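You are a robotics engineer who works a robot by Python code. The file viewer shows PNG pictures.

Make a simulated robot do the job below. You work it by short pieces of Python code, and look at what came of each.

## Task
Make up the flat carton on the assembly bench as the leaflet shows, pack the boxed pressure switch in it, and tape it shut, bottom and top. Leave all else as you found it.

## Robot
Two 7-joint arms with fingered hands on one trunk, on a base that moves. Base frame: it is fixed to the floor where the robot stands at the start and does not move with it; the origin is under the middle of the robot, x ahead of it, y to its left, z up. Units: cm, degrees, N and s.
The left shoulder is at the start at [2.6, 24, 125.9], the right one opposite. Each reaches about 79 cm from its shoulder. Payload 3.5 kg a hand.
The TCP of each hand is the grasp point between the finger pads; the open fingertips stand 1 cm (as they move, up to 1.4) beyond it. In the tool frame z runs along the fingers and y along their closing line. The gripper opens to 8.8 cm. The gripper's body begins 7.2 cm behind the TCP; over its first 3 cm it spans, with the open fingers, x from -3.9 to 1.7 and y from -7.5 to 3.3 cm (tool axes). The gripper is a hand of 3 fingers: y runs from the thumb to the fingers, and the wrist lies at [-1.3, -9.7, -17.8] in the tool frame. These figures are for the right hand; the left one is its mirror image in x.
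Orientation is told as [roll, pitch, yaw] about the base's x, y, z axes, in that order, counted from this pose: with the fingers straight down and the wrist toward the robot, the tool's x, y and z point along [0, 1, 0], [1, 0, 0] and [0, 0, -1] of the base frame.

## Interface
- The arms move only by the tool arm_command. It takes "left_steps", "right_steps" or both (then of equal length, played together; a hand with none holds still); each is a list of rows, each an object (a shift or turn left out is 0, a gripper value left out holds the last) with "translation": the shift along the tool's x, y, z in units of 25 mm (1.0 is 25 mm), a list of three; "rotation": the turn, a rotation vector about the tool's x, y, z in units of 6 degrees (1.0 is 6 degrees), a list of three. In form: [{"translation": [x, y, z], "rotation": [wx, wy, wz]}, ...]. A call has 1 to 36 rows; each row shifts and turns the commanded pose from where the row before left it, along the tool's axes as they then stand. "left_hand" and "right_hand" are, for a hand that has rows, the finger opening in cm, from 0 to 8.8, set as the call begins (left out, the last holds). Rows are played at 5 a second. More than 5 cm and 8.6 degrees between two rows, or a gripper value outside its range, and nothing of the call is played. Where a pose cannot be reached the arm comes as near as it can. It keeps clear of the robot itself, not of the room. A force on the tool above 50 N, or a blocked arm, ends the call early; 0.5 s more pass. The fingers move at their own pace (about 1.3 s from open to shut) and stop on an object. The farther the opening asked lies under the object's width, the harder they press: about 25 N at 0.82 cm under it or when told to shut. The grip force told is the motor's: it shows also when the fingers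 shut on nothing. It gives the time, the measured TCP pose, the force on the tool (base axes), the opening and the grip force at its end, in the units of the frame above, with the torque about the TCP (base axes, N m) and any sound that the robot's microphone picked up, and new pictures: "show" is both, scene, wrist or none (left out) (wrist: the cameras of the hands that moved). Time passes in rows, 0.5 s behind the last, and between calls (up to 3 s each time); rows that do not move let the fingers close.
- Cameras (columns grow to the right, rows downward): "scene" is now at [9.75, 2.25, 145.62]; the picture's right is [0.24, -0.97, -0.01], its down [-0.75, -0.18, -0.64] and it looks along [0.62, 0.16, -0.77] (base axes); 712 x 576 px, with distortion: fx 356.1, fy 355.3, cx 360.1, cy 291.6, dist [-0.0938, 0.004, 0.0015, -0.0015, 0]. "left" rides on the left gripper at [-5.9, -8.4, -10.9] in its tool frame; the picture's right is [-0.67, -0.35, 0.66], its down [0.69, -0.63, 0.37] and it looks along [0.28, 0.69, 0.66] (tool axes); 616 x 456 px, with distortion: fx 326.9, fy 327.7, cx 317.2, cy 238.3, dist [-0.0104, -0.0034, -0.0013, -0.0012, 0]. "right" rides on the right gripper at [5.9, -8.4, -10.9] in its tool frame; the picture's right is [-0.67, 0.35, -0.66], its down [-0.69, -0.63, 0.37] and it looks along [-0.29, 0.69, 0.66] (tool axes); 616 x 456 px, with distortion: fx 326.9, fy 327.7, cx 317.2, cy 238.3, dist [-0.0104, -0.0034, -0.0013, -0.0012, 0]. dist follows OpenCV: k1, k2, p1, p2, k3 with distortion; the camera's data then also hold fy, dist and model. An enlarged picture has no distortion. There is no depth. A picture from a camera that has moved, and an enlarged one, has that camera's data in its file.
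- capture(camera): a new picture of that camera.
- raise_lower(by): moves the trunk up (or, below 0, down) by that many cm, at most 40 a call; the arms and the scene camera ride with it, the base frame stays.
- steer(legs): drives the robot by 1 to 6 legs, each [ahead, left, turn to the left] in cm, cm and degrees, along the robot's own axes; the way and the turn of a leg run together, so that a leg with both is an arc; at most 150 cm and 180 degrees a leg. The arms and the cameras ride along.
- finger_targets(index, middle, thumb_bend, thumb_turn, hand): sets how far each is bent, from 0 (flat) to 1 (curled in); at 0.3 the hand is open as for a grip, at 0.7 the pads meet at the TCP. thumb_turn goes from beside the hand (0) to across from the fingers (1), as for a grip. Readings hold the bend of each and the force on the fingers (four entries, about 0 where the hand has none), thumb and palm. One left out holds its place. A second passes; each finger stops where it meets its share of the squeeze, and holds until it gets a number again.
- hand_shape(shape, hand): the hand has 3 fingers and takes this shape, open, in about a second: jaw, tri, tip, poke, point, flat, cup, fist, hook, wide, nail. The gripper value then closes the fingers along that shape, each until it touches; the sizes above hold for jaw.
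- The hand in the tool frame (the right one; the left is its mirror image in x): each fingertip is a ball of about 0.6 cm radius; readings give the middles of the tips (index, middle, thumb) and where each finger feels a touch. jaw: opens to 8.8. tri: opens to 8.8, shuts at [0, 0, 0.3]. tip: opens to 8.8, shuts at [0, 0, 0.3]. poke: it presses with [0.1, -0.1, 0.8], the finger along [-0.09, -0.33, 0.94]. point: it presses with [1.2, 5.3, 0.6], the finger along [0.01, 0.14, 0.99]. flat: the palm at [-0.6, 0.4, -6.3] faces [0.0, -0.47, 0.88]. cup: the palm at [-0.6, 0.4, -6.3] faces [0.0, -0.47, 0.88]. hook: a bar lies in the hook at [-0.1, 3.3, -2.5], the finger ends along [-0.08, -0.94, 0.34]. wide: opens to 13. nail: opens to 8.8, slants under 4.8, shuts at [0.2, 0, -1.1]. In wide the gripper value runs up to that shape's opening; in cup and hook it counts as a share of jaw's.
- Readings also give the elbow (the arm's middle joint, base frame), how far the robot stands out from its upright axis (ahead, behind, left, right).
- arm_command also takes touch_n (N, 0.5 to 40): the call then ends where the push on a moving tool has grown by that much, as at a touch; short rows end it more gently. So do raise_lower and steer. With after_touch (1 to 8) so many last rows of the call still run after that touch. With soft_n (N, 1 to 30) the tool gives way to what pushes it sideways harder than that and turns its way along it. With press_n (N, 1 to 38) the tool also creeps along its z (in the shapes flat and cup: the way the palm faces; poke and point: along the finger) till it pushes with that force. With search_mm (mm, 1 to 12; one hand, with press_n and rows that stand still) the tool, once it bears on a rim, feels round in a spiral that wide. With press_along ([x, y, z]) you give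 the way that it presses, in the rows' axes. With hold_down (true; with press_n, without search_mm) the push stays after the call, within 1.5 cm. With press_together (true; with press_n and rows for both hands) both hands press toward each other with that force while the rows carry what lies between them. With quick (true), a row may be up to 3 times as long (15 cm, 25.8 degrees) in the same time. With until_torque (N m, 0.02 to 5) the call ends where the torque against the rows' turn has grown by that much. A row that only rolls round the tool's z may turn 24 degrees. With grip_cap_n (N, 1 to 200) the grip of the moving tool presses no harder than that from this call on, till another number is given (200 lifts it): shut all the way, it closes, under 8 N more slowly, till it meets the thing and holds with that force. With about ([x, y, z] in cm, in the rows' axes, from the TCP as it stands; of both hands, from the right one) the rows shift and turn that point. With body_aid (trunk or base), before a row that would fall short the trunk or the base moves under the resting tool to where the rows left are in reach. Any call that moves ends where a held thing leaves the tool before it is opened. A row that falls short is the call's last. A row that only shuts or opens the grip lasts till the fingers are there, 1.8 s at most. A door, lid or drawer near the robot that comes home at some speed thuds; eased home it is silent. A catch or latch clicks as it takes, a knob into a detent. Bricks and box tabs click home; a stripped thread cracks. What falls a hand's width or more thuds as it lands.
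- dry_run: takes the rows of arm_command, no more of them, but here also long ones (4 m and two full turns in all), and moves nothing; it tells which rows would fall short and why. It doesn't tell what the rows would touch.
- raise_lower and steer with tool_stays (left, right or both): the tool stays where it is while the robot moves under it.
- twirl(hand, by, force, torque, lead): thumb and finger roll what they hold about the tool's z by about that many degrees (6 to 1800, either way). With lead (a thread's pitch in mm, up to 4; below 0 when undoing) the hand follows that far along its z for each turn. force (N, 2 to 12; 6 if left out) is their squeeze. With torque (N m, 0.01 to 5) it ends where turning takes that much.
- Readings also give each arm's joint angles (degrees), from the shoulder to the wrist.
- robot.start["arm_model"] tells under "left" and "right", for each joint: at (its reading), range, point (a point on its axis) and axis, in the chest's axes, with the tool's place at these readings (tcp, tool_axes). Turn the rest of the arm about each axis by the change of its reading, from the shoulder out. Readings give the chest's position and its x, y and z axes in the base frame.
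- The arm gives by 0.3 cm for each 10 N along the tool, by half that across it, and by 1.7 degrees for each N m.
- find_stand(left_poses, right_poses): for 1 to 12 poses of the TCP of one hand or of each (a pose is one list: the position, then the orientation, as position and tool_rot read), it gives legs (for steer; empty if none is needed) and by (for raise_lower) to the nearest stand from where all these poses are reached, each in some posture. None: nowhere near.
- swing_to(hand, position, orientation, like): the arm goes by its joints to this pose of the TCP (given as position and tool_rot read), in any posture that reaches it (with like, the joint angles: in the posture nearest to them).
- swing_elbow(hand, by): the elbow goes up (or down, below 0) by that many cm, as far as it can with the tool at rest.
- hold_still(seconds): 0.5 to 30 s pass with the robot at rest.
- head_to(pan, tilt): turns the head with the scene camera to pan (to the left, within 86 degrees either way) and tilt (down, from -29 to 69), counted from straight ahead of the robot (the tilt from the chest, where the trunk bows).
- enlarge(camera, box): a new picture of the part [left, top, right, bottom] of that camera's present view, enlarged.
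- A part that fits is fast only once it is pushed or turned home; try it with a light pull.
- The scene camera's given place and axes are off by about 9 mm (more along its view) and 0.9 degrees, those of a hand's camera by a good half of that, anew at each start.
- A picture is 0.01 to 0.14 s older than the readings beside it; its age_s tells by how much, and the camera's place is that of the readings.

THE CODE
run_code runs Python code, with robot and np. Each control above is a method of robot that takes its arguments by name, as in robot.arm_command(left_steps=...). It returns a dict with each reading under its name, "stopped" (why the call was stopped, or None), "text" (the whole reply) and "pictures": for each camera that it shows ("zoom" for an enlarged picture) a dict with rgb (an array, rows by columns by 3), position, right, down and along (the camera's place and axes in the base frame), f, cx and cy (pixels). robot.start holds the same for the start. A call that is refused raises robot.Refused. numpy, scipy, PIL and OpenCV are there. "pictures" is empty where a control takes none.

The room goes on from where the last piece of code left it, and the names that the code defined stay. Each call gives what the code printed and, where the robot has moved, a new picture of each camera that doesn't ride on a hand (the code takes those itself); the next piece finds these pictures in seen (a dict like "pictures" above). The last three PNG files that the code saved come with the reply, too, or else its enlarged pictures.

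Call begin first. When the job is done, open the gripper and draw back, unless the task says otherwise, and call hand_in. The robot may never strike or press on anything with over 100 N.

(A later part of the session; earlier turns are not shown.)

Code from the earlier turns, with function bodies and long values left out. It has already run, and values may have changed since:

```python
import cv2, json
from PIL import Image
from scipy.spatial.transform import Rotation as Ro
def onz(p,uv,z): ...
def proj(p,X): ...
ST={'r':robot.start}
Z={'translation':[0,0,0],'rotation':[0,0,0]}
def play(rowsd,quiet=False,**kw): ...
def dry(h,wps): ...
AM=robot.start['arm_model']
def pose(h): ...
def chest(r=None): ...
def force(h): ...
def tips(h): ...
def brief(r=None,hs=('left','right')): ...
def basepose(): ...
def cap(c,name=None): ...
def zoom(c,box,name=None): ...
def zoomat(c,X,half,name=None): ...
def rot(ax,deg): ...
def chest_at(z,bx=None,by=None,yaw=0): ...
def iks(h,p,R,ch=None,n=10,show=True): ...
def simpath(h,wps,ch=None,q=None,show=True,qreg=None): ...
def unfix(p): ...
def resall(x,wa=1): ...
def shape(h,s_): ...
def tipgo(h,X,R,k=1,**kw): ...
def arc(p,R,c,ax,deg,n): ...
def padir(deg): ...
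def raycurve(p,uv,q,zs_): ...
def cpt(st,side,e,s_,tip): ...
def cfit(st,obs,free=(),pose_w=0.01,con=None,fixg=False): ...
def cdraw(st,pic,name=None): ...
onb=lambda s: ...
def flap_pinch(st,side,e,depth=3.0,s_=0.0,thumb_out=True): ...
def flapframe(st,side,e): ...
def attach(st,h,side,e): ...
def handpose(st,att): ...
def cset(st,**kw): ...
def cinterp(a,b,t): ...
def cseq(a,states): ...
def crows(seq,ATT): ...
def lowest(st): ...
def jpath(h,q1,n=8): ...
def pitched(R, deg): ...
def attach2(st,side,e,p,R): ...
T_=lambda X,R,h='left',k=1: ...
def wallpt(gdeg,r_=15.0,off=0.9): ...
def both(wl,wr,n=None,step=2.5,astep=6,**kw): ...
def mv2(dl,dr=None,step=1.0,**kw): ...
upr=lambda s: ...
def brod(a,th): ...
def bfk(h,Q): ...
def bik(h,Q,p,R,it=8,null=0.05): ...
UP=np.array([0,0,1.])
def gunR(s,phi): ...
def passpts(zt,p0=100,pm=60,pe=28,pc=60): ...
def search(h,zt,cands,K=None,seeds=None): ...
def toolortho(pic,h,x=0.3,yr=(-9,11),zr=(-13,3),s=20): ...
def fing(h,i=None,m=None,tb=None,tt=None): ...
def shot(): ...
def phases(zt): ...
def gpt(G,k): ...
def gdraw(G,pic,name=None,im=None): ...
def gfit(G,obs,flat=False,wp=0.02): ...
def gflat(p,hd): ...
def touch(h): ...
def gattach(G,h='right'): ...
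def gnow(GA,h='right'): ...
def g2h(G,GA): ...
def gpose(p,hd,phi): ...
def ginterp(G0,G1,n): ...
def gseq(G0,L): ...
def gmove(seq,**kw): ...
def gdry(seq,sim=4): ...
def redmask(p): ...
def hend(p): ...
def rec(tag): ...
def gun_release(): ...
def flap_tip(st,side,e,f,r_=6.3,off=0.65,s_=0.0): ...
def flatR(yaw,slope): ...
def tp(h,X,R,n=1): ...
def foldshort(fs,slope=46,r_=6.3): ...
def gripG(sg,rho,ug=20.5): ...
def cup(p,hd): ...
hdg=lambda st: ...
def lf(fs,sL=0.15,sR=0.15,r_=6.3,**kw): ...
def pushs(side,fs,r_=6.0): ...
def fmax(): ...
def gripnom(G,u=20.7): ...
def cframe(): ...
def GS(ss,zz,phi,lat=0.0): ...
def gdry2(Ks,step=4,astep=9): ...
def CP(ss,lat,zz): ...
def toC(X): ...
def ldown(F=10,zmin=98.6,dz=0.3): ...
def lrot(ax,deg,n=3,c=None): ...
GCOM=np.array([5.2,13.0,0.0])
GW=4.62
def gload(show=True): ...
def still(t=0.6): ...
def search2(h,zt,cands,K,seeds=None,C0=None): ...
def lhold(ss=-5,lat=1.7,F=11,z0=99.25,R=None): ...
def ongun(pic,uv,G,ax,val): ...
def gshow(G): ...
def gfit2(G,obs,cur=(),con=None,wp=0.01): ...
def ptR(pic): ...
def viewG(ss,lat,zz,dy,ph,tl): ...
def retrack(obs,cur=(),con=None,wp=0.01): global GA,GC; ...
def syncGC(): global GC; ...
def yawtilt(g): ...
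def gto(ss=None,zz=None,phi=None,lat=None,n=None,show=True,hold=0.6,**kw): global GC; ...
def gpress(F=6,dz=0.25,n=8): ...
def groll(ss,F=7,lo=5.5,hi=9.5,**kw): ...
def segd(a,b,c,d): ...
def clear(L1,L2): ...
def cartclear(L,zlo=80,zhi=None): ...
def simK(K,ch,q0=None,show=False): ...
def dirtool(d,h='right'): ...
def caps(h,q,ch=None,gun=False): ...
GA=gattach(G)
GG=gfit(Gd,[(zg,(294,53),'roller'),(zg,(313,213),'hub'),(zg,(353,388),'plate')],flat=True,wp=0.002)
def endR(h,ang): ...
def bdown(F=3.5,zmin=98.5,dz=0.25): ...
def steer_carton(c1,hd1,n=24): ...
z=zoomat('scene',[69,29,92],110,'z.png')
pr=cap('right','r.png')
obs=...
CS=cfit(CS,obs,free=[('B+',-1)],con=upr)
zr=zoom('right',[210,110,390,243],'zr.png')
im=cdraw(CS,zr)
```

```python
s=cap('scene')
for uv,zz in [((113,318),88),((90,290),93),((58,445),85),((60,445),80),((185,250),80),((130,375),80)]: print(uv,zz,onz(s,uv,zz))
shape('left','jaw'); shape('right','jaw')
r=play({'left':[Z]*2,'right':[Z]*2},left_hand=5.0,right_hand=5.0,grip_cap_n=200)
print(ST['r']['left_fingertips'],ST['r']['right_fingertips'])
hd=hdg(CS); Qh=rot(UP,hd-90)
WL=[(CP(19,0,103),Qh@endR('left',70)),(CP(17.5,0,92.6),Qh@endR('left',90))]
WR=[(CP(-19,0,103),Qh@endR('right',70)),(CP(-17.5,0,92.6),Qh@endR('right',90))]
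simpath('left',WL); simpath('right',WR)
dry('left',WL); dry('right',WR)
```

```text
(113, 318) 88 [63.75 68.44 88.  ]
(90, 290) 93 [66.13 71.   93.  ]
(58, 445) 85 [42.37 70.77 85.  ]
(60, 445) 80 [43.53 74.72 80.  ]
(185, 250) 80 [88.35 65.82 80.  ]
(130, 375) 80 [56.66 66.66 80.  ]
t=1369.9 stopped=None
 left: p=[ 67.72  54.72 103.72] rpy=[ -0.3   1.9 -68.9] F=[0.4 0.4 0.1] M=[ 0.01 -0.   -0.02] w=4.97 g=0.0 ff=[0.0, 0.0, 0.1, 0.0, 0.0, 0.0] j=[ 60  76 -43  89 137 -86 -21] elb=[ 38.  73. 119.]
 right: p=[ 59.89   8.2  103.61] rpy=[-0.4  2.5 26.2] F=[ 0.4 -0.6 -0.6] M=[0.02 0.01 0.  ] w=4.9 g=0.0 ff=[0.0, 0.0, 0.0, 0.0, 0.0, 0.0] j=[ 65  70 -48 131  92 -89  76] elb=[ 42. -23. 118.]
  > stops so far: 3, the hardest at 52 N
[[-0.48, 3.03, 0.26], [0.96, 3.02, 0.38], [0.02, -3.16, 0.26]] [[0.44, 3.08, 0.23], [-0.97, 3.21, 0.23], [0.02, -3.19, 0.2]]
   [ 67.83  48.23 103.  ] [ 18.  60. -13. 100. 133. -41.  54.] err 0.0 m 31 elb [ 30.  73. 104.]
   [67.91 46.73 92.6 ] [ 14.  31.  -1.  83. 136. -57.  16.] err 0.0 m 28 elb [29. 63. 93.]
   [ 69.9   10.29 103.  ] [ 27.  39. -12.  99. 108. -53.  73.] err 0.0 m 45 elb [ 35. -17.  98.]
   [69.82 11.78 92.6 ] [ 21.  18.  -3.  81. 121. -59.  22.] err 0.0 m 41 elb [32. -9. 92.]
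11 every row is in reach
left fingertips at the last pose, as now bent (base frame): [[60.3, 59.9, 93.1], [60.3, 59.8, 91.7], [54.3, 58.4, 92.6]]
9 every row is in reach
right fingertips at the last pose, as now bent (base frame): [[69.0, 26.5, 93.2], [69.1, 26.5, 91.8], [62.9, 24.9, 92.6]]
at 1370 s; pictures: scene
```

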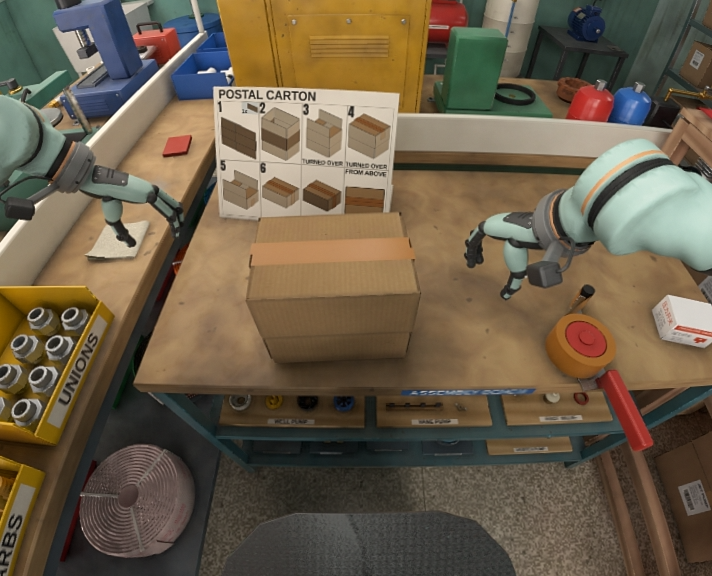

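```python
WL=[(CP(17,0,103),Qh@endR('left',75)),(CP(15.3,0,97),Qh@endR('left',90))]
WR=[(CP(-17,0,103),Qh@endR('right',75)),(CP(-15.3,0,97),Qh@endR('right',90))]
both([(*WL[0],14),(*WL[1],5)],[(*WR[0],14),(*WR[1],5)])
print(toC(tips('left')),toC(tips('right')))
```

```text
t=1374.2 stopped=None
 left: p=[68.15 44.63 96.82] rpy=[-89.5   0.    2.9] F=[-0.  -0.6  0.8] M=[-0.05 -0.02  0.02] w=4.96 g=0.0 ff=[0.0, 0.0, 0.1, 0.1, 0.1, 0.0] j=[ 15  42 -12  92 140 -41  15] elb=[29. 67. 97.]
 right: p=[69.71 13.79 97.11] rpy=[90.2 -0.1  3. ] F=[-0.9  0.2  0.1] M=[0.03 0.03 0.  ] w=4.9 g=0.0 ff=[0.0, 0.0, 0.1, 0.0, 0.0, 0.0] j=[ 23  29 -15  91 122 -42  26] elb=[ 33. -13.  94.]
  > stops so far: 3, the hardest at 52 N
[[15.11 -3.15 97.3 ]
 [15.   -3.13 95.86]
 [15.14  3.04 96.8 ]] [[-15.27  -3.08  97.56]
 [-15.27  -3.21  96.15]
 [-15.29   3.19  97.13]]
at 1374 s; pictures: scene
```

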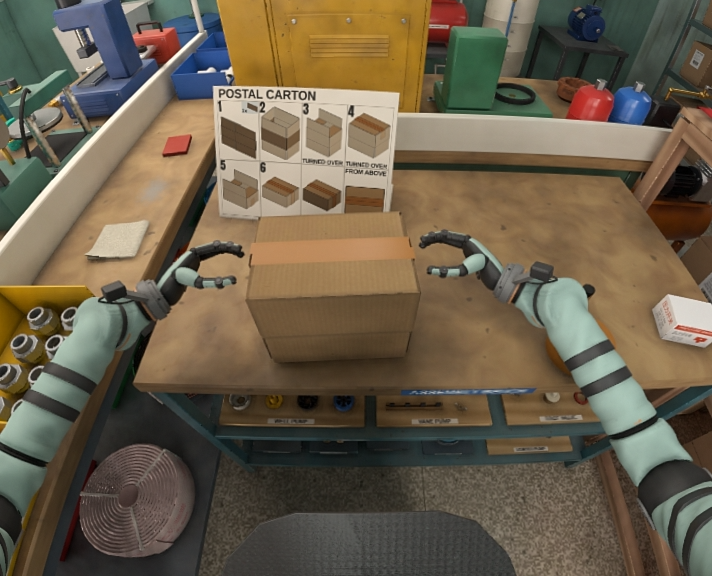

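```python
def ends(sL,sR,zz,ang=90,lat=0,n=6,**kw):
    return both([(CP(sL,lat,zz),Qh@endR('left',ang),n)],[(CP(-sR,lat,zz),Qh@endR('right',ang),n)],**kw)
ends(14.2,14.2,92.7,n=8)
def sq(d,n=2):
    u=pose('left')[0]-pose('right')[0]; u/=np.linalg.norm(u)
    both([(pose('left')[0]-u*d,None,n)],[(pose('right')[0]+u*d,None,n)],quiet=True); still(0.5)
    print('gap',np.linalg.norm(pose('left')[0]-pose('right')[0]).round(2),force('left'),force('right'),ST['r']['left_finger forces'],ST['r']['right_finger forces'])
for k in range(8):
    sq(0.25)
    if force('left')[1]>2 and force('right')[1]<-2: break
brief(); print(toC(tips('left')),toC(tips('right')))
```

```text
t=1376.2 stopped=None
 left: p=[68.06 43.6  92.87] rpy=[-90.2   0.1   3.4] F=[-0.2 -0.4  0.6] M=[-0.05  0.02  0.03] w=4.96 g=0.1 ff=[0.1, 0.1, 0.1, 0.0, 0.0, 0.0] j=[ 14  36 -11  87 140 -44  10] elb=[29. 65. 95.]
 right: p=[69.75 15.18 92.73] rpy=[90.2  0.   3.1] F=[0.1 0.3 0.9] M=[-0.02  0.   -0.02] w=4.9 g=0.1 ff=[0.0, 0.0, 0.1, 0.1, 0.0, 0.0] j=[ 22  23 -14  84 124 -46  17] elb=[ 33. -10.  93.]
  > stops so far: 3, the hardest at 52 N
gap 27.65 [-0.69  0.14  0.7 ] [-0.47 -0.31 -1.1 ] [0.1, 0.0, 0.0, 0.0, 0.0, 0.1] [0.0, 0.0, 0.0, 0.0, 0.0, 0.1]
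gap 27.35 [ 0.14  0.69 -0.5 ] [ 0.04  0.2  -0.1 ] [0.1, 0.1, 0.0, 0.0, 0.0, 0.0] [0.0, 0.0, 0.0, 0.1, 0.0, 0.0]
gap 26.98 [-0.21  0.45 -0.6 ] [ 0.55 -0.32 -0.7 ] [0.0, 0.1, 0.0, 0.0, 0.0, 0.1] [0.0, 0.1, 0.2, 0.0, 0.3, 0.0]
gap 26.57 [ 0.66  4.25 -0.2 ] [-0.76 -5.76 -0.7 ] [0.2, 2.3, 0.0, 0.0, 1.9, 0.0] [0.1, 0.0, 0.0, 0.0, 5.2, 0.1]
t=1381.3 stopped=None
 left: p=[68.18 42.63 92.95] rpy=[-90.3   0.    3.5] F=[ 0.7  4.3 -0.2] M=[-0.02 -0.03  0.03] w=4.99 g=0.0 ff=[0.2, 2.3, 0.0, 0.0, 1.9, 0.0] j=[ 15  36 -12  88 139 -43  10] elb=[29. 64. 94.]
 right: p=[69.58 16.1  92.74] rpy=[90.2  0.   3.2] F=[-0.8 -5.8 -0.7] M=[ 0.05 -0.01  0.23] w=5.19 g=0.1 ff=[0.1, 0.0, 0.0, 0.0, 5.2, 0.1] j=[ 22  22 -15  84 123 -45  18] elb=[ 33. -10.  92.]
  > stops so far: 3, the hardest at 52 N
[[13.16 -3.07 93.43]
 [13.1  -3.19 92.01]
 [13.11  3.12 92.93]] [[-12.94  -3.07  93.18]
 [-12.87  -3.05  91.81]
 [-12.88   3.21  92.76]]
at 1381 s; pictures: scene
```

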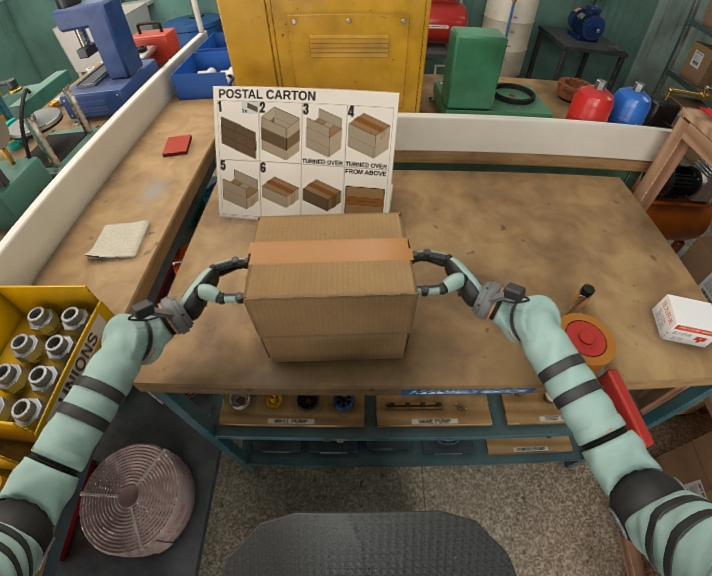

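```python
for k in range(3):
    sq(0.15)
    if force('left')[1]>9: break
brief(); print(toC(tips('left')),toC(tips('right')))
```

```text
gap 26.78 [ 0.07  8.35 -1.  ] [-1.3  -7.39  1.  ] [0.3, 6.2, 0.0, 0.1, 1.1, 0.1] [0.1, 2.7, 0.1, 0.0, 4.9, 0.0]
gap 26.52 [-0.94 10.91 -0.2 ] [  0.22 -10.96   0.  ] [2.5, 1.4, 0.1, 0.1, 6.7, 0.0] [0.9, 3.5, 0.0, 0.0, 6.3, 0.0]
t=1383.9 stopped=None
 left: p=[68.07 42.57 92.8 ] rpy=[-90.3   0.1   3.4] F=[-0.9 10.9 -0.2] M=[-0.07  0.   -0.1 ] w=4.28 g=1.5 ff=[2.5, 1.4, 0.1, 0.1, 6.7, 0.0] j=[ 15  35 -12  88 139 -43  10] elb=[29. 65. 94.]
 right: p=[69.64 16.1  92.72] rpy=[90.   0.   3.1] F=[  0.2 -11.    0. ] M=[ 0.04 -0.01  0.09] w=4.91 g=0.2 ff=[0.9, 3.5, 0.0, 0.0, 6.3, 0.0] j=[ 22  22 -15  84 123 -44  18] elb=[ 33. -10.  92.]
  > stops so far: 3, the hardest at 52 N
[[13.   -2.65 93.31]
 [13.01 -2.81 91.95]
 [13.13  2.74 92.79]] [[-12.95  -3.13  93.16]
 [-12.87  -3.11  91.83]
 [-12.91   3.01  92.78]]
at 1384 s; pictures: scene
```

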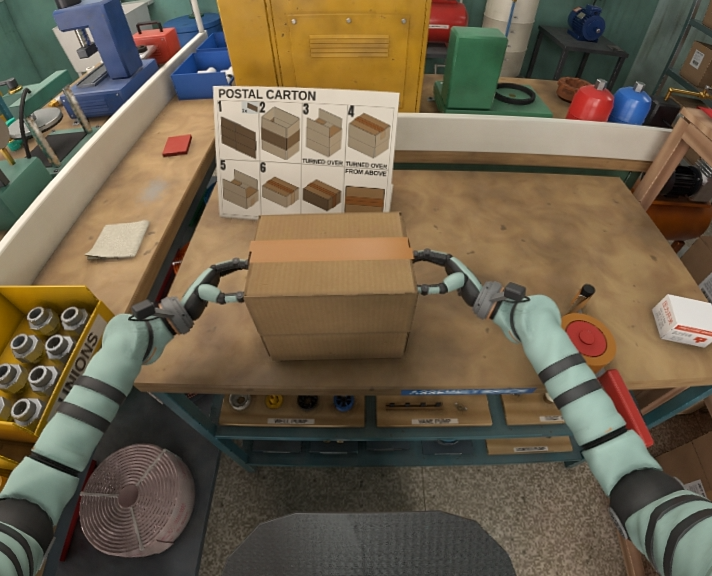

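```python
def mid(): return (pose('left')[0]+pose('right')[0])/2
def rigid(c1,Q=np.eye(3),n=8,quiet=False,**kw):
    c0=mid(); c1=np.array(c1,float); rv=Ro.from_matrix(Q).as_rotvec(); W={}
    for h in('left','right'):
        p,R=pose(h); W[h]=[]
        for i in range(1,n+1):
            q=Ro.from_rotvec(rv*i/n).as_matrix(); W[h].append((c0+(c1-c0)*i/n+q@(p-c0),q@R,1))
    r=both(W['left'],W['right'],quiet=True,**kw)
    ex=[l for l in r['text'].split('\n') if l and not l.startswith(('t:','left_','right_','trunk travel','robot x','stands out','chest ','head pan','stops so far')) and 'joints allow' not in l]
    if ex: print('  >',ex)
    still(0.6)
    if not quiet: brief()
    return r
C_0=dict(CS); m0=mid().copy(); print(m0)
rigid(m0+[0,0,2],n=5)
z=zoomat('scene',[69,29,92],110,'z.png')
```

```text
[68.86 29.34 92.76]
t=1386.0 stopped=None
 left: p=[68.23 42.75 94.84] rpy=[-90.3   0.1   3.3] F=[-0.9 10.9  0.2] M=[-0.05 -0.01 -0.22] w=4.67 g=0.6 ff=[1.7, 0.7, 0.0, 0.0, 8.2, 0.0] j=[ 15  38 -13  91 137 -40  13] elb=[29. 66. 95.]
 right: p=[69.52 16.07 94.6 ] rpy=[90.   0.1  3.1] F=[ 0.5 -9.6 -0.7] M=[-0.05  0.01  0.12] w=5.04 g=0.0 ff=[0.0, 3.2, 0.0, 0.0, 7.1, 0.0] j=[ 23  25 -16  88 120 -42  22] elb=[ 33. -11.  93.]
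  > stops so far: 3, the hardest at 52 N
at 1386 s; pictures: scene, z.png
```

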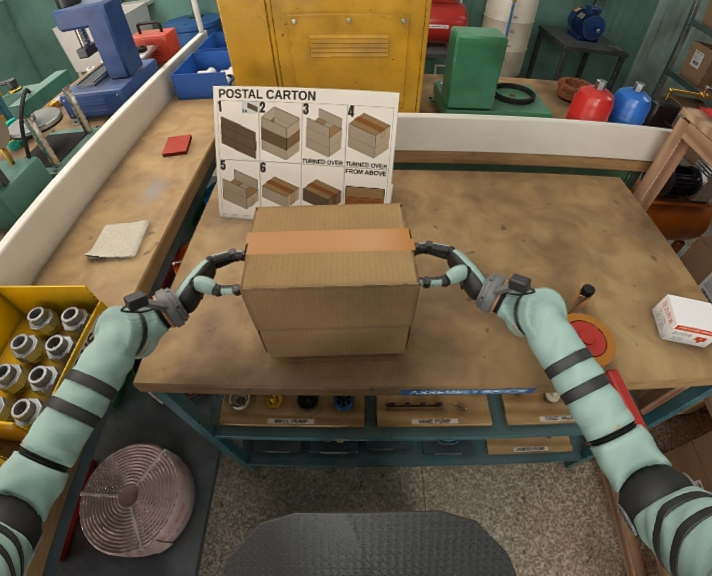

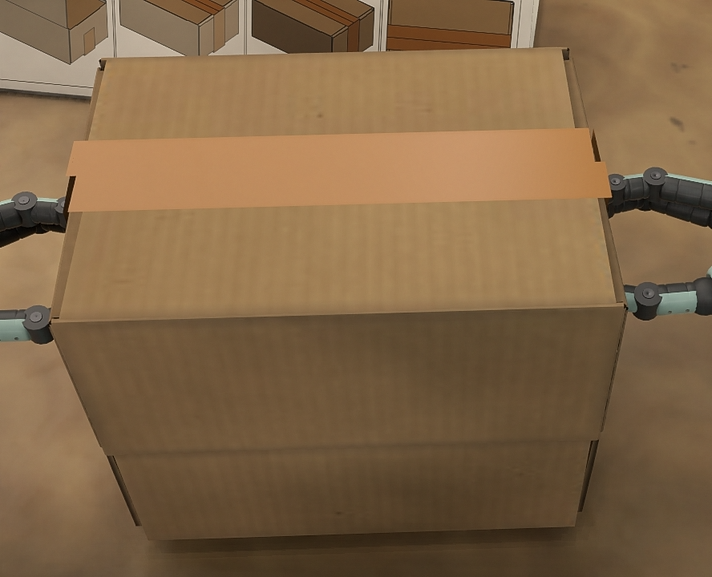

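```python
rigid([69.5,28.3,97.8],rot(UP,90-hd),n=8,quiet=True)
print(force('left'),force('right'))
rigid([69.5,28.3,97.8],rot([0,1,0],45),n=14)
```

```text
[-0.36 10.79 -0.9 ] [ -0.02 -12.65  -0.6 ]
t=1392.5 stopped=None
 left: p=[69.52 41.72 97.92] rpy=[-89.9  44.6   0.6] F=[ 0.9  9.3 -1.3] M=[ 0.06  0.04 -0.05] w=4.91 g=0.4 ff=[0.0, 4.2, 0.0, 0.0, 4.2, 0.1] j=[ 42  67 -48  96 138 -34  72] elb=[ 37.  73. 110.]
 right: p=[69.41 15.04 97.7 ] rpy=[89.4 45.  -0.6] F=[ 0.3 -7.3  0. ] M=[-0.02  0.01  0.06] w=4.88 g=0.1 ff=[0.0, 3.7, 0.1, 0.0, 4.9, 0.0] j=[ 39  52 -40 100 102 -38 103] elb=[ 39. -20. 104.]
  > stops so far: 3, the hardest at 52 N
at 1392 s; pictures: scene
```

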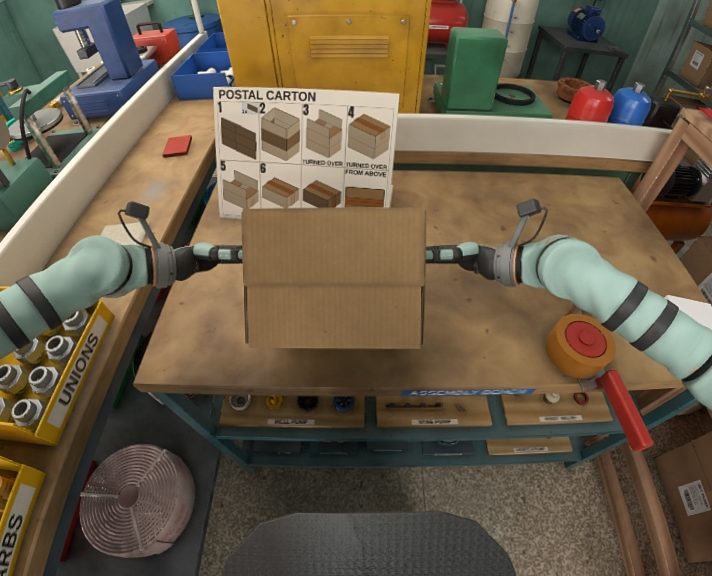

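```python
sq(0.04)
rigid([69.5,28.3,96.5],rot([0,1,0],45),n=14)
rigid([69.5,28.3,90.8],n=8)
z=zoomat('scene',[67,28,92],110,'z.png')
```

```text
gap 26.59 [ 0.55 12.75 -1.6 ] [ -0.72 -11.59  -0.8 ] [0.0, 2.5, 0.1, 0.1, 9.4, 0.0] [0.2, 1.6, 0.1, 0.0, 10.4, 0.0]
t=1397.5 stopped=None
 left: p=[69.67 41.51 96.57] rpy=[-34.6  89.8  55.9] F=[ 0.4  9.4 -0.2] M=[-0.03 -0.    0.  ] w=4.93 g=0.7 ff=[0.0, 3.5, 0.0, 0.1, 5.7, 0.0] j=[ 58  63 -60  81 153 -71 118] elb=[ 42.  70. 113.]
 right: p=[69.39 14.9  96.58] rpy=[ 46.   89.7 -44.2] F=[ 0.2 -9.5  0.5] M=[ 0.14  0.05 -0.01] w=4.98 g=0.1 ff=[0.1, 2.7, 0.1, 0.0, 6.3, 0.0] j=[ 55  53 -52  86 136 -68 132] elb=[ 44. -19. 109.]
  > stops so far: 3, the hardest at 52 N
t=1400.2 stopped=None
 left: p=[69.54 41.72 90.74] rpy=[-23.7  89.7  66.7] F=[ 0.2 10.4 -0.6] M=[-0.06 -0.01 -0.04] w=4.92 g=0.9 ff=[0.0, 3.8, 0.0, 0.0, 5.9, 0.0] j=[ 52  57 -56  74 149 -72 113] elb=[ 42.  68. 109.]
 right: p=[69.4  15.07 90.81] rpy=[ 43.2  89.7 -47. ] F=[ 0.6 -9.  -0.4] M=[ 0.12  0.01 -0.03] w=4.88 g=0.1 ff=[0.0, 3.2, 0.0, 0.0, 6.4, 0.0] j=[ 51  48 -52  79 133 -66 125] elb=[ 43. -17. 106.]
  > stops so far: 3, the hardest at 52 N
at 1400 s; pictures: scene, z.png
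```

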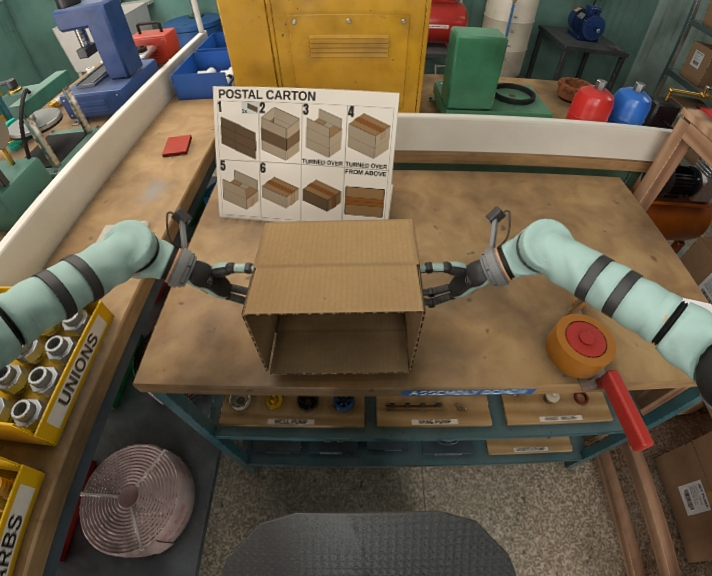

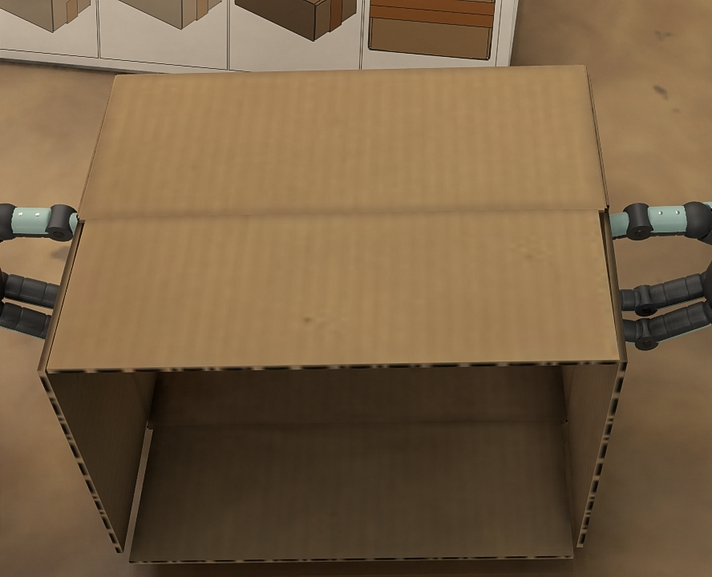

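```python
def setdown(zmin,dz=0.25,F=1.5):
    for k in range(14):
        if mid()[2]-dz<zmin: break
        rigid(mid()-[0,0,dz],n=2,quiet=True); fz=force('left')[2]+force('right')[2]; print(mid().round(2),round(fz,1),force('left'),force('right'))
        if fz>F: break
rigid(mid()-[0,0,1.2],n=4,quiet=True)
setdown(88.2)
```

```text
[69.47 28.27 89.46] -0.9 [0.19 8.94 0.1 ] [ 0.6 -9.1 -1. ]
[69.48 28.28 89.22] 0.4 [-0.91  9.57  0.  ] [-0.76 -9.23  0.4 ]
[69.41 28.33 89.02] 4.5 [-1.42  9.07  2.7 ] [ -0.27 -10.35   1.8 ]
at 1406 s; pictures: scene
```

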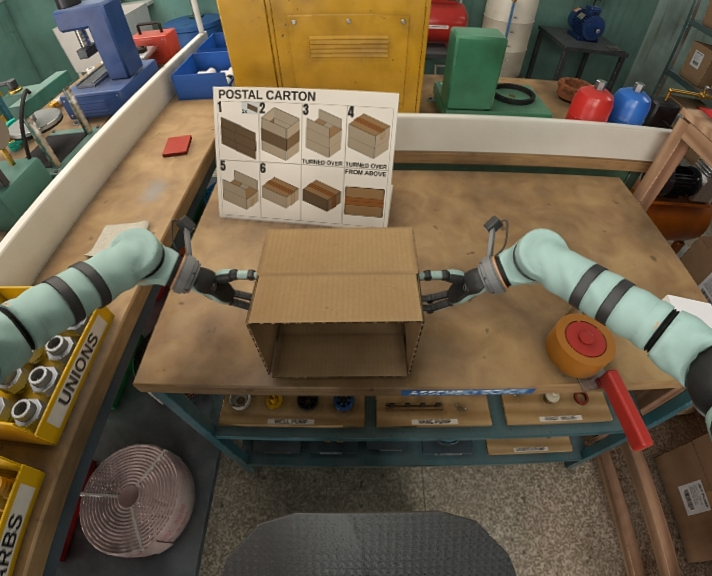

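```python
rigid(mid()+[0,0,0.1],n=2,quiet=True)
sq(-0.5,3); sq(-1.1,3)
Qh=np.eye(3)
def ends2(X,Yc,half,zz,ang,n): return both([([X,Yc+half,zz],endR('left',ang),n)],[([X,Yc-half,zz],endR('right',ang),n)],left_hand=4.0,right_hand=4.0)
ends2(69.2,28.3,14.9,91,45,10)
ends2(69.2,28.3,14.6,89.0,88,10)
z=zoomat('scene',[67,28,90],120,'z.png')
print(tips('left'),tips('right'))
```

```text
gap 26.92 [-0.44 -1.14 -0.5 ] [ 1.21 -0.55 -0.2 ] [0.1, 0.1, 0.1, 0.0, 0.0, 0.1] [0.1, 0.1, 0.1, 0.0, 0.4, 0.1]
gap 28.88 [-0.31 -0.04 -0.4 ] [-1.35  0.89  0.2 ] [0.0, 0.1, 0.0, 0.1, 0.0, 0.0] [0.1, 0.0, 0.0, 0.0, 0.1, 0.1]
t=1413.9 stopped=None
 left: p=[69.21 43.25 90.85] rpy=[-89.7  45.1   0.4] F=[-0.1  0.7 -0.6] M=[0.03 0.   0.01] w=3.96 g=0.0 ff=[0.0, 0.1, 0.0, 0.1, 0.0, 0.0] j=[ 28  53 -31  86 128 -48  71] elb=[ 34.  70. 102.]
 right: p=[69.23 13.14 91.03] rpy=[90.  45.2 -0.5] F=[-0.2 -0.5 -0.1] M=[ 0.04  0.01 -0.02] w=4.07 g=0.0 ff=[0.0, 0.0, 0.0, 0.0, 0.1, 0.1] j=[ 32  46 -37  92 109 -39  86] elb=[ 36. -19. 101.]
  > stops so far: 3, the hardest at 52 N
t=1416.2 stopped=None
 left: p=[69.   42.9  89.07] rpy=[-90.2   1.6  -0.4] F=[ 0.2 -0.  -0.3] M=[-0.01  0.    0.04] w=3.96 g=0.0 ff=[0.1, 0.1, 0.0, 0.0, 0.0, 0.0] j=[ 18  27  -6  74 137 -59  12] elb=[31. 61. 93.]
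 right: p=[69.25 13.93 88.92] rpy=[90.1  1.9  0. ] F=[-0.9  0.8 -0.1] M=[-0.02 -0.02  0.01] w=4.07 g=0.0 ff=[0.0, 0.0, 0.0, 0.0, 0.0, 0.0] j=[ 19  20 -11  80 124 -48  13] elb=[31. -9. 91.]
  > stops so far: 3, the hardest at 52 N
[[71.58 42.59 89.5 ]
 [71.6  42.5  88.09]
 [66.37 42.74 89.12]] [[71.93 14.26 89.36]
 [71.81 14.27 87.86]
 [66.74 14.11 89.02]]
at 1416 s; pictures: scene, z.png
```

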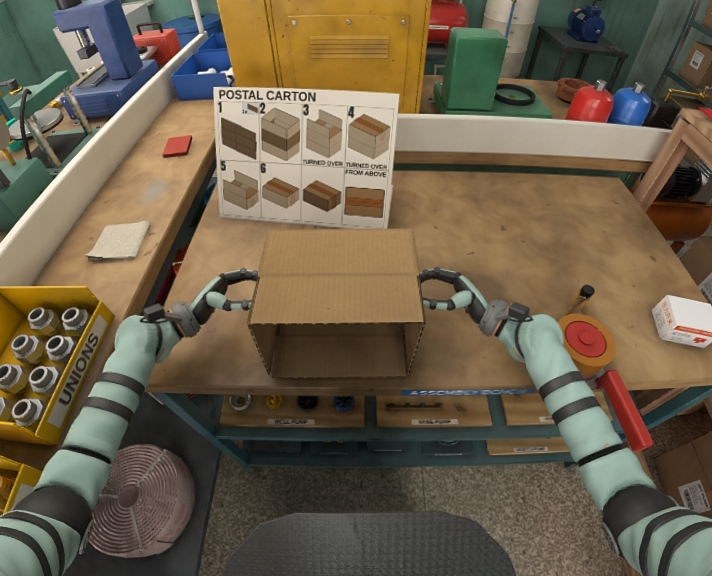

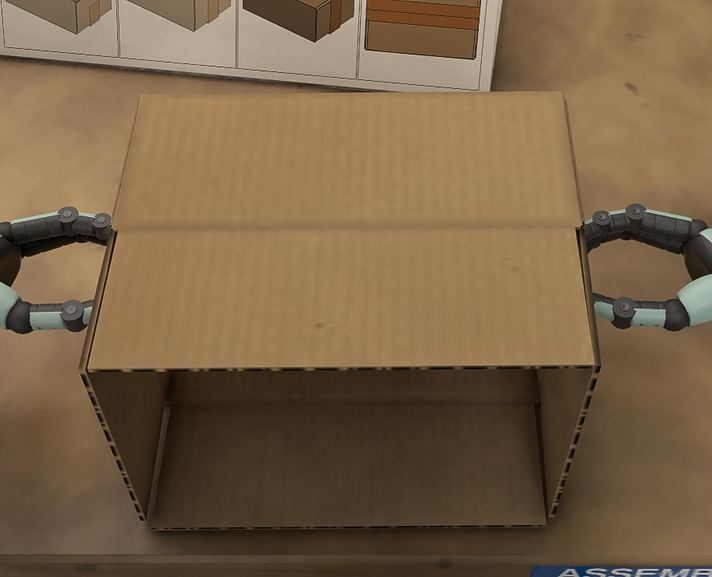

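```python
for uv in [(112,230),(582,226),(139,95),(563,91),(88,369),(594,366)]: print(uv,onz(z,uv,97.5))
for uv in [(150,529),(546,525)]: print(uv,onz(z,uv,80.2))
cap('left','l.png'); cap('right','r.png')
```

```text
(112, 230) [65.16 40.28 97.5 ]
(582, 226) [65.4  16.02 97.5 ]
(139, 95) [75.42 40.54 97.5 ]
(563, 91) [75.73 16.05 97.5 ]
(88, 369) [56.64 39.89 97.5 ]
(594, 366) [56.78 16.36 97.5 ]
(150, 529) [56.57 40.42 80.2 ]
(546, 525) [56.79 16.81 80.2 ]
at 1416 s; pictures: l.png, r.png
```

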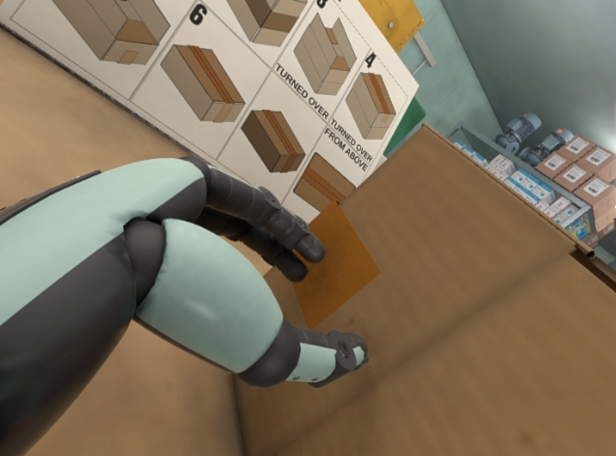

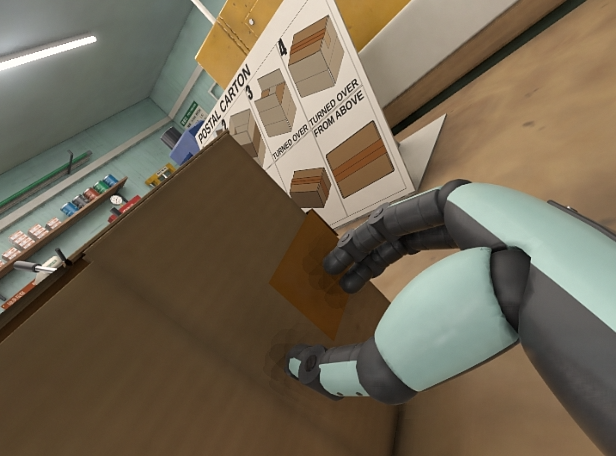

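```python
ends2(69.55,28.25,13.9,88.9,90,4)
for k in range(10):
    f=min(force('left')[1],-force('right')[1]) if k else 0
    if f>9: break
    sq(0.22 if f<2 else 0.12)
brief(); print(tips('left'),tips('right'))
```

```text
t=1417.4 stopped=None
 left: p=[69.72 42.12 88.94] rpy=[-90.    0.1  -0.1] F=[-0.4  0.2 -0.1] M=[-0.02  0.    0.01] w=3.96 g=0.1 ff=[0.0, 0.0, 0.1, 0.0, 0.0, 0.1] j=[ 19  26  -5  73 136 -59  10] elb=[32. 60. 93.]
 right: p=[69.51 14.38 88.94] rpy=[90.  -0.3  0.1] F=[0.9 0.9 0.6] M=[-0.02 -0.04 -0.03] w=4.07 g=0.1 ff=[0.1, 0.1, 0.0, 0.1, 0.1, 0.0] j=[ 19  18 -10  78 125 -49  10] elb=[32. -8. 91.]
  > stops so far: 3, the hardest at 52 N
gap 27.46 [0.08 0.39 0.2 ] [-0.67 -0.27  0.3 ] [0.0, 0.0, 0.0, 0.0, 0.0, 0.0] [0.0, 0.0, 0.1, 0.0, 0.0, 0.0]
gap 27.07 [-0.18 -0.37 -0.4 ] [-0.17  0.65  0.4 ] [0.0, 0.3, 0.0, 0.1, 0.1, 0.0] [0.0, 0.0, 0.1, 0.0, 0.0, 0.1]
gap 26.96 [0.35 3.71 0.  ] [-0.44 -3.69  0.3 ] [0.0, 3.7, 0.0, 0.0, 0.0, 0.0] [3.4, 0.0, 0.0, 0.1, 0.5, 0.1]
gap 26.79 [ 0.8   5.96 -0.2 ] [-0.23 -5.67 -0.5 ] [0.0, 4.5, 0.0, 0.0, 1.1, 0.0] [1.2, 0.2, 0.0, 0.1, 4.5, 0.0]
gap 26.83 [1.06 7.23 1.3 ] [ 0.5  -8.57  1.7 ] [0.2, 7.8, 0.0, 0.0, 0.5, 0.0] [8.5, 0.0, 0.1, 0.0, 0.0, 0.0]
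gap 26.77 [-0.15 12.79  2.  ] [ -0.23 -11.69   1.3 ] [0.1, 6.4, 0.0, 0.0, 6.3, 0.0] [8.9, 0.1, 0.0, 0.0, 3.1, 0.0]
t=1424.7 stopped=None
 left: p=[69.71 41.63 88.95] rpy=[-89.9   0.2   0.1] F=[-0.2 12.8  2. ] M=[ 0.06 -0.03 -0.05] w=3.91 g=0.1 ff=[0.1, 6.4, 0.0, 0.0, 6.3, 0.0] j=[ 19  25  -6  74 135 -58  10] elb=[32. 60. 93.]
 right: p=[69.6  14.86 88.88] rpy=[90.3 -0.1 -0.1] F=[ -0.2 -11.7   1.3] M=[ 0.09  0.   -0.14] w=3.98 g=0.1 ff=[8.9, 0.1, 0.0, 0.0, 3.1, 0.0] j=[ 20  17 -10  78 124 -48  10] elb=[32. -8. 91.]
  > stops so far: 3, the hardest at 52 N
[[72.28 41.34 89.44]
 [72.33 41.37 88.07]
 [67.01 41.38 88.98]] [[72.23 15.17 89.36]
 [72.24 15.18 87.88]
 [66.96 15.12 88.91]]
at 1425 s; pictures: scene
```

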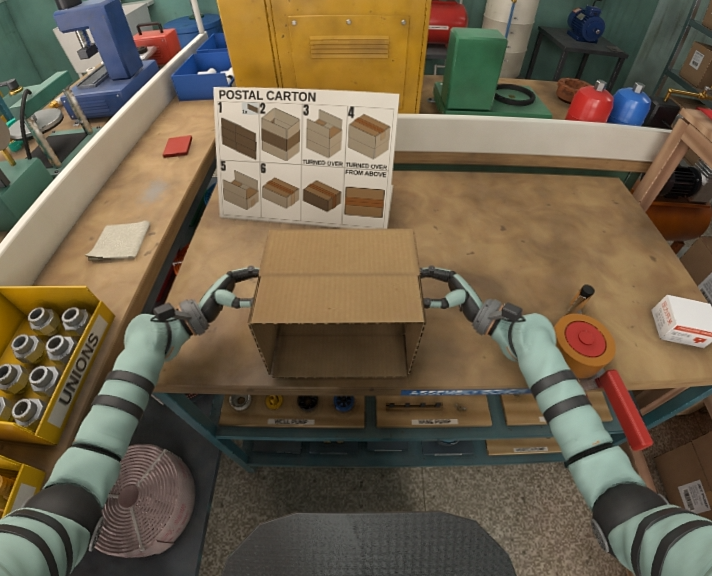

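```python
rigid([69.6,27.5,94.5],n=10)
rigid([69.5,25.5,94.5],rot([0,1,0],45),n=14)
```

```text
t=1427.8 stopped=None
 left: p=[69.62 40.82 94.43] rpy=[-89.8   0.4   0.4] F=[-0.1 10.9 -1.8] M=[0.08 0.04 0.13] w=4.13 g=0.1 ff=[0.0, 9.0, 0.0, 0.1, 2.7, 0.0] j=[ 19  31  -8  86 129 -49  20] elb=[31. 62. 94.]
 right: p=[69.61 14.18 94.4 ] rpy=[90.4 -0.2  0.2] F=[ -1.1 -11.9   0.5] M=[ 0.1  -0.11 -0.06] w=3.92 g=0.0 ff=[7.2, 0.0, 0.0, 0.1, 4.5, 0.0] j=[ 20  24 -13  89 119 -42  22] elb=[ 32. -11.  92.]
  > stops so far: 3, the hardest at 52 N
t=1431.8 stopped=None
 left: p=[69.53 38.85 94.53] rpy=[-89.1  45.2   0.9] F=[-1.1 12.4  1.2] M=[ 0.12 -0.01 -0.01] w=4.2 g=0.2 ff=[0.0, 8.0, 0.0, 0.0, 4.6, 0.0] j=[ 35  56 -38  94 120 -40  83] elb=[ 36.  70. 105.]
 right: p=[69.32 12.07 94.71] rpy=[90.1 44.9 -0.2] F=[ -0.1 -12.9   0. ] M=[ 0.04 -0.02 -0.1 ] w=4.03 g=0.0 ff=[7.1, 0.0, 0.0, 0.0, 5.6, 0.0] j=[ 34  52 -37  96 111 -40  90] elb=[ 37. -21. 103.]
  > stops so far: 3, the hardest at 52 N
at 1432 s; pictures: scene
```

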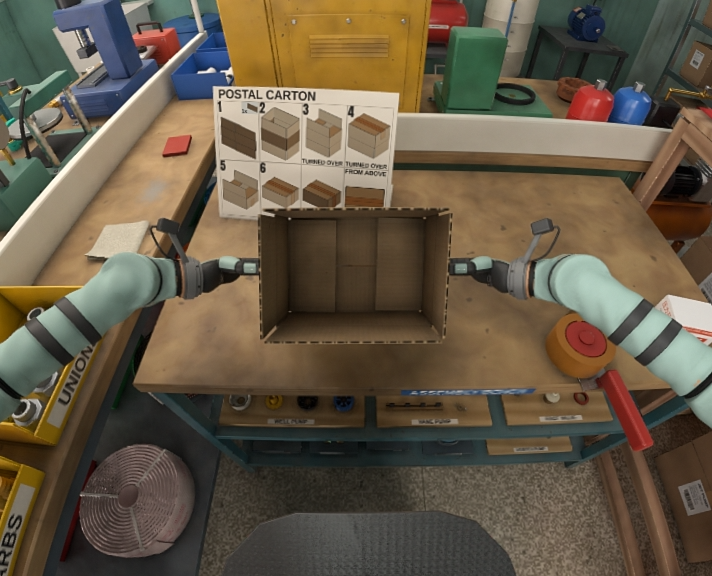

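```python
z=zoomat('scene',[69,25.5,94],110,'z.png')
rigid([69.0,22,93.5],rot([0,1,0],45),n=14)
print(GW,GCOM)
print(GA[0],GA[1])
Gn=gripnom(GG,21.2); print('nominal GA',Gn[1].T@(GG[0]-Gn[0]),Gn[1].T@GG[1])
```

```text
t=1435.7 stopped=None
 left: p=[68.94 35.41 93.34] rpy=[-6.4 89.3 83. ] F=[ 0.3 11.5 -1.8] M=[-0.01  0.    0.03] w=3.99 g=0.0 ff=[3.1, 3.6, 0.1, 0.0, 6.0, 0.0] j=[ 55  54 -57  82 141 -66 123] elb=[ 43.  67. 109.]
 right: p=[69.12  8.55 93.4 ] rpy=[153.1  89.6  62.9] F=[  0.5 -13.5   0.6] M=[0.37 0.01 0.  ] w=3.91 g=0.0 ff=[0.0, 1.1, 0.0, 0.0, 11.7, 0.0] j=[ 49  56 -49  81 142 -72 122] elb=[ 41. -20. 108.]
  > stops so far: 3, the hardest at 52 N
4.62 [ 5.2 13.   0. ]
[-14.32 -16.42 -10.4 ] [[-0.64  0.76 -0.06]
 [ 0.7   0.62  0.35]
 [ 0.31  0.19 -0.93]]
nominal GA [-21.2   -2.95  -4.6 ] [[-0.  1.  0.]
 [ 1.  0. -0.]
 [-0.  0. -1.]]
at 1436 s; pictures: scene, z.png
```

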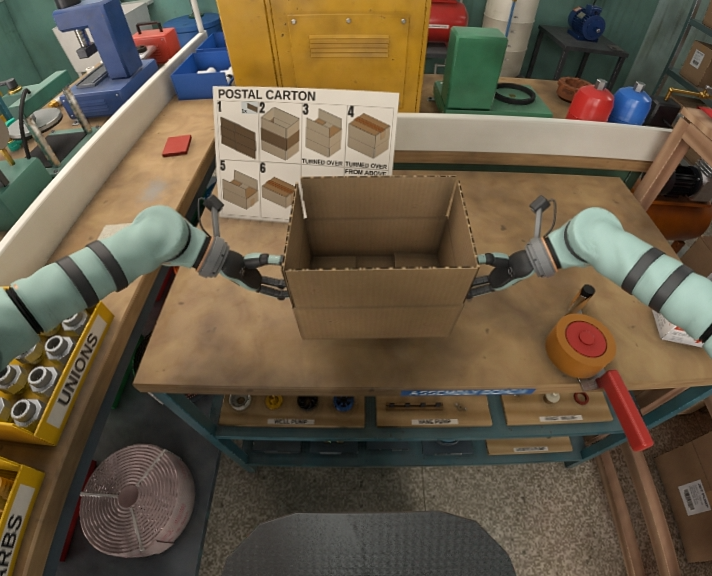

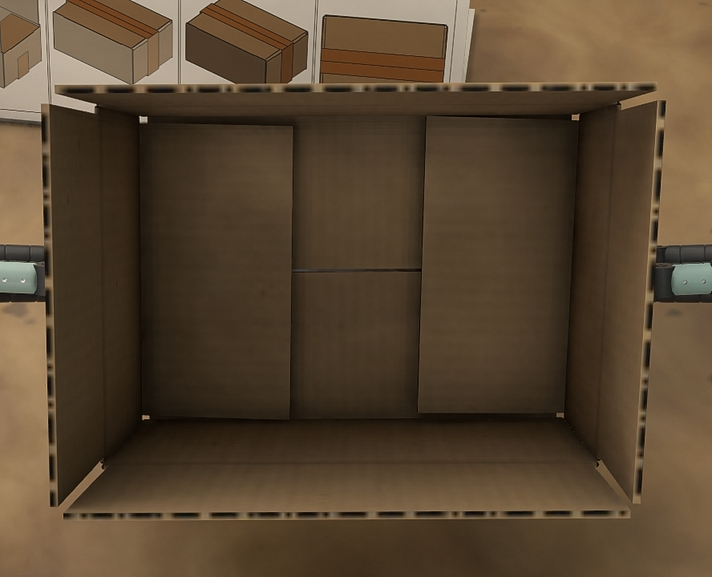

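```python
GAend=GA
def GApiv(d,G0=None):
    G0=GAend if G0 is None else G0
    c=G0[0]+G0[1]@[3.65,21.2,0]; Q=rot(G0[1][:,2],d); return (c+Q@(G0[0]-c),Q@G0[1])
for d in(0,20,40,55): print(d,GApiv(d)[0].round(1),GApiv(d)[1][:,1].round(2))
import itertools
zt=90.6
Kfar=[(-9,91.8,90),(-12.4,91.8,105),(-13.6,90.6,125),(-13.6,87.3,140)]
Ktop=[(-9,91.8,88),(0,91.8,88),(12.4,91.8,85)]
Knear=[(12.4,91.8,70),(13.6,90.6,35),(13.6,87,5)]
res={}
for name,K,d in(('far',Kfar,52),('top',Ktop,40),('near',Knear,35)):
    GA=GApiv(d)
    for hd_ in (120,135,150,165):
        cands=[(hd_,bx,by,cz,yw) for bx in(6,10,14,18,22) for by in(-6,2,10,18,26,34) for cz in(98,104,110,116) for yw in(0,22)]
        sc,Q=search2('right',zt,cands,K,C0=[71.3,13.5])
        o=np.argsort(-sc)[:3]; res[name,hd_]=(cands,sc,Q)
        print(name,hd_,(sc>10).sum(),[(cands[i][1:],round(sc[i])) for i in o])
GA=GAend
```

```text
0 [-14.3 -16.4 -10.4] [0.76 0.62 0.19]
20 [-19.1 -11.2  -8.1] [0.94 0.34 0.07]
40 [-21.6  -4.6  -5.5] [ 1.    0.02 -0.06]
55 [-21.8   0.6  -3.5] [ 0.96 -0.22 -0.15]
far 120 136 [((6, 18, 98, 22), 35), ((6, 18, 104, 22), 34), ((10, 18, 98, 22), 34)]
far 135 108 [((10, 10, 98, 22), 33), ((10, 18, 98, 22), 32), ((10, 10, 104, 22), 31)]
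far 150 59 [((14, 10, 98, 22), 29), ((18, 10, 110, 22), 28), ((18, 10, 98, 22), 28)]
far 165 26 [((22, 2, 104, 22), 25), ((22, 34, 98, 22), 25), ((18, 18, 98, 22), 24)]
top 120 74 [((6, 26, 98, 22), 28), ((6, 26, 104, 22), 25), ((6, 34, 116, 22), 24)]
top 135 74 [((6, 34, 98, 0), 26), ((6, 34, 104, 0), 25), ((6, 18, 98, 22), 24)]
top 150 81 [((6, 26, 104, 0), 25), ((6, 26, 110, 0), 25), ((6, 26, 98, 0), 25)]
top 165 84 [((6, 18, 104, 0), 26), ((6, 18, 98, 0), 26), ((6, 10, 116, 22), 23)]
near 120 72 [((6, 26, 104, 22), 29), ((6, 26, 98, 22), 26), ((6, 18, 98, 22), 25)]
near 135 69 [((6, 18, 104, 22), 25), ((6, 18, 98, 22), 23), ((6, 10, 98, 22), 22)]
near 150 52 [((6, 10, 104, 22), 23), ((6, 18, 98, 0), 21), ((6, 2, 98, 22), 21)]
near 165 37 [((6, -6, 98, 22), 21), ((10, 2, 104, 22), 19), ((10, -6, 98, 22), 18)]
at 1436 s; pictures: none, as the robot has not moved
```

```python
rigid([69.0,18,88.0],n=12)
print(tips('left'),tips('right'))
rigid(mid()-[0,0,1.0],n=4,quiet=True)
setdown(85.3)
```

```text
t=1439.2 stopped=None
 left: p=[68.98 31.35 88.05] rpy=[-1.5 89.5 87.9] F=[-0.1 13.  -1.1] M=[-0.07 -0.01  0.04] w=3.94 g=0.0 ff=[3.7, 0.9, 0.0, 0.0, 8.1, 0.0] j=[ 53  46 -59  76 135 -62 120] elb=[ 44.  64. 106.]
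 right: p=[69.16  4.71 88.05] rpy=[145.9  89.6  55.6] F=[  0.2 -12.7  -0.3] M=[ 0.25  0.02 -0.02] w=3.98 g=0.0 ff=[0.1, 2.0, 0.1, 0.1, 10.5, 0.0] j=[ 45  53 -48  70 145 -77 112] elb=[ 41. -20. 106.]
  > stops so far: 3, the hardest at 52 N
[[69.44 30.98 85.48]
 [68.02 30.99 85.46]
 [68.96 31.18 90.65]] [[69.69  5.04 85.37]
 [68.3   4.97 85.49]
 [69.18  5.   90.76]]
[69.05 17.92 86.82] -1.5 [ 0.08 13.45 -0.8 ] [  0.21 -14.02  -0.7 ]
[69.16 17.96 86.62] 0.1 [-0.28 11.69 -0.4 ] [  0.06 -12.77   0.5 ]
[68.99 17.97 86.42] 1.0 [ 0.32 12.59  0.6 ] [ -1.16 -12.21   0.4 ]
[69.02 17.94 86.12] -1.7 [-0.   11.53 -0.5 ] [  0.37 -12.22  -1.2 ]
[68.96 17.98 85.85] 1.2 [-0.54  9.4   0.2 ] [ -0.35 -10.24   1.  ]
[69.08 17.88 85.7 ] 1.6 [-0.75 10.87  1.3 ] [  0.28 -10.16   0.3 ]
at 1450 s; pictures: scene
```

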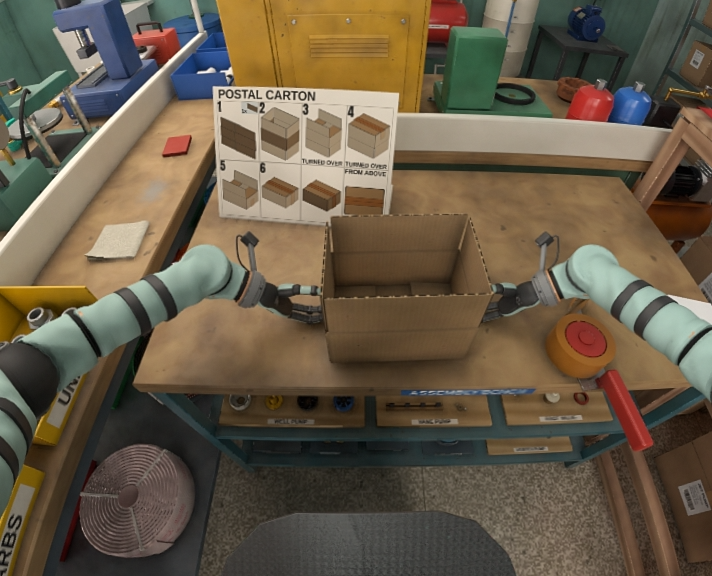

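```python
sq(-0.5,3); 
both([(pose('left')[0]+[0,1.5,0.6],None,3),(pose('left')[0]+[0,5,8],None,5),([66,42,106],flatR(-69,30),14)],[(pose('right')[0]+[0,-1.5,0.6],None,3),(pose('right')[0]+[0,-4,8],None,5),([62,-3,106],flatR(45,30),14)])
z=zoomat('scene',[69,18,91],115,'z.png')
```

```text
gap 26.71 [-0.94  0.91  0.2 ] [ 0.9  -1.61 -0.2 ] [0.1, 1.2, 0.0, 0.0, 0.0, 0.1] [0.0, 1.3, 0.0, 0.0, 0.0, 0.0]
Traceback (most recent call last):
  File "code277", line 2, in <module>
    both([(pose('left')[0]+[0,1.5,0.6],None,3),(pose('left')[0]+[0,5,8],None,5),([66,42,106],flatR(-69,30),14)],[(pose('right')[0]+[0,-1.5,0.6],None,3),(pose('right')[0]+[0,-4,8],None,5),([62,-3,106],flatR(45,30),14)])
    ~~~~^^^^^^^^^^^^^^^^^^^^^^^^^^^^^^^^^^^^^^^^^^^^^^^^^^^^^^^^^^^^^^^^^^^^^^^^^^^^^^^^^^^^^^^^^^^^^^^^^^^^^^^^^^^^^^^^^^^^^^^^^^^^^^^^^^^^^^^^^^^^^^^^^^^^^^^^^^^^^^^^^^^^^^^^^^^^^^^^^^^^^^^^^^^^^^^^^^^^^^^^^^^^^^^^^^
  File "code81", line 7, in both
    rl=mkrows(*pose('left'),wl,step,astep); rr=mkrows(*pose('right'),wr,step,astep); return play({'left':rl,'right':rr},**kw)
                                                                                            ~~~~^^^^^^^^^^^^^^^^^^^^^^^^^^^^^
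  File "code5", line 34, in play
    r=upd(robot.arm_command(**{h+'_steps':v[i:i+36] for h,v in rowsd.items()},**kw))
          ~~~~~~~~~~~~~~~~~^^^^^^^^^^^^^^^^^^^^^^^^^^^^^^^^^^^^^^^^^^^^^^^^^^^^^^^^
Refused: row 9 steps farther than a row can; nothing moved
at 1452 s; pictures: scene
```

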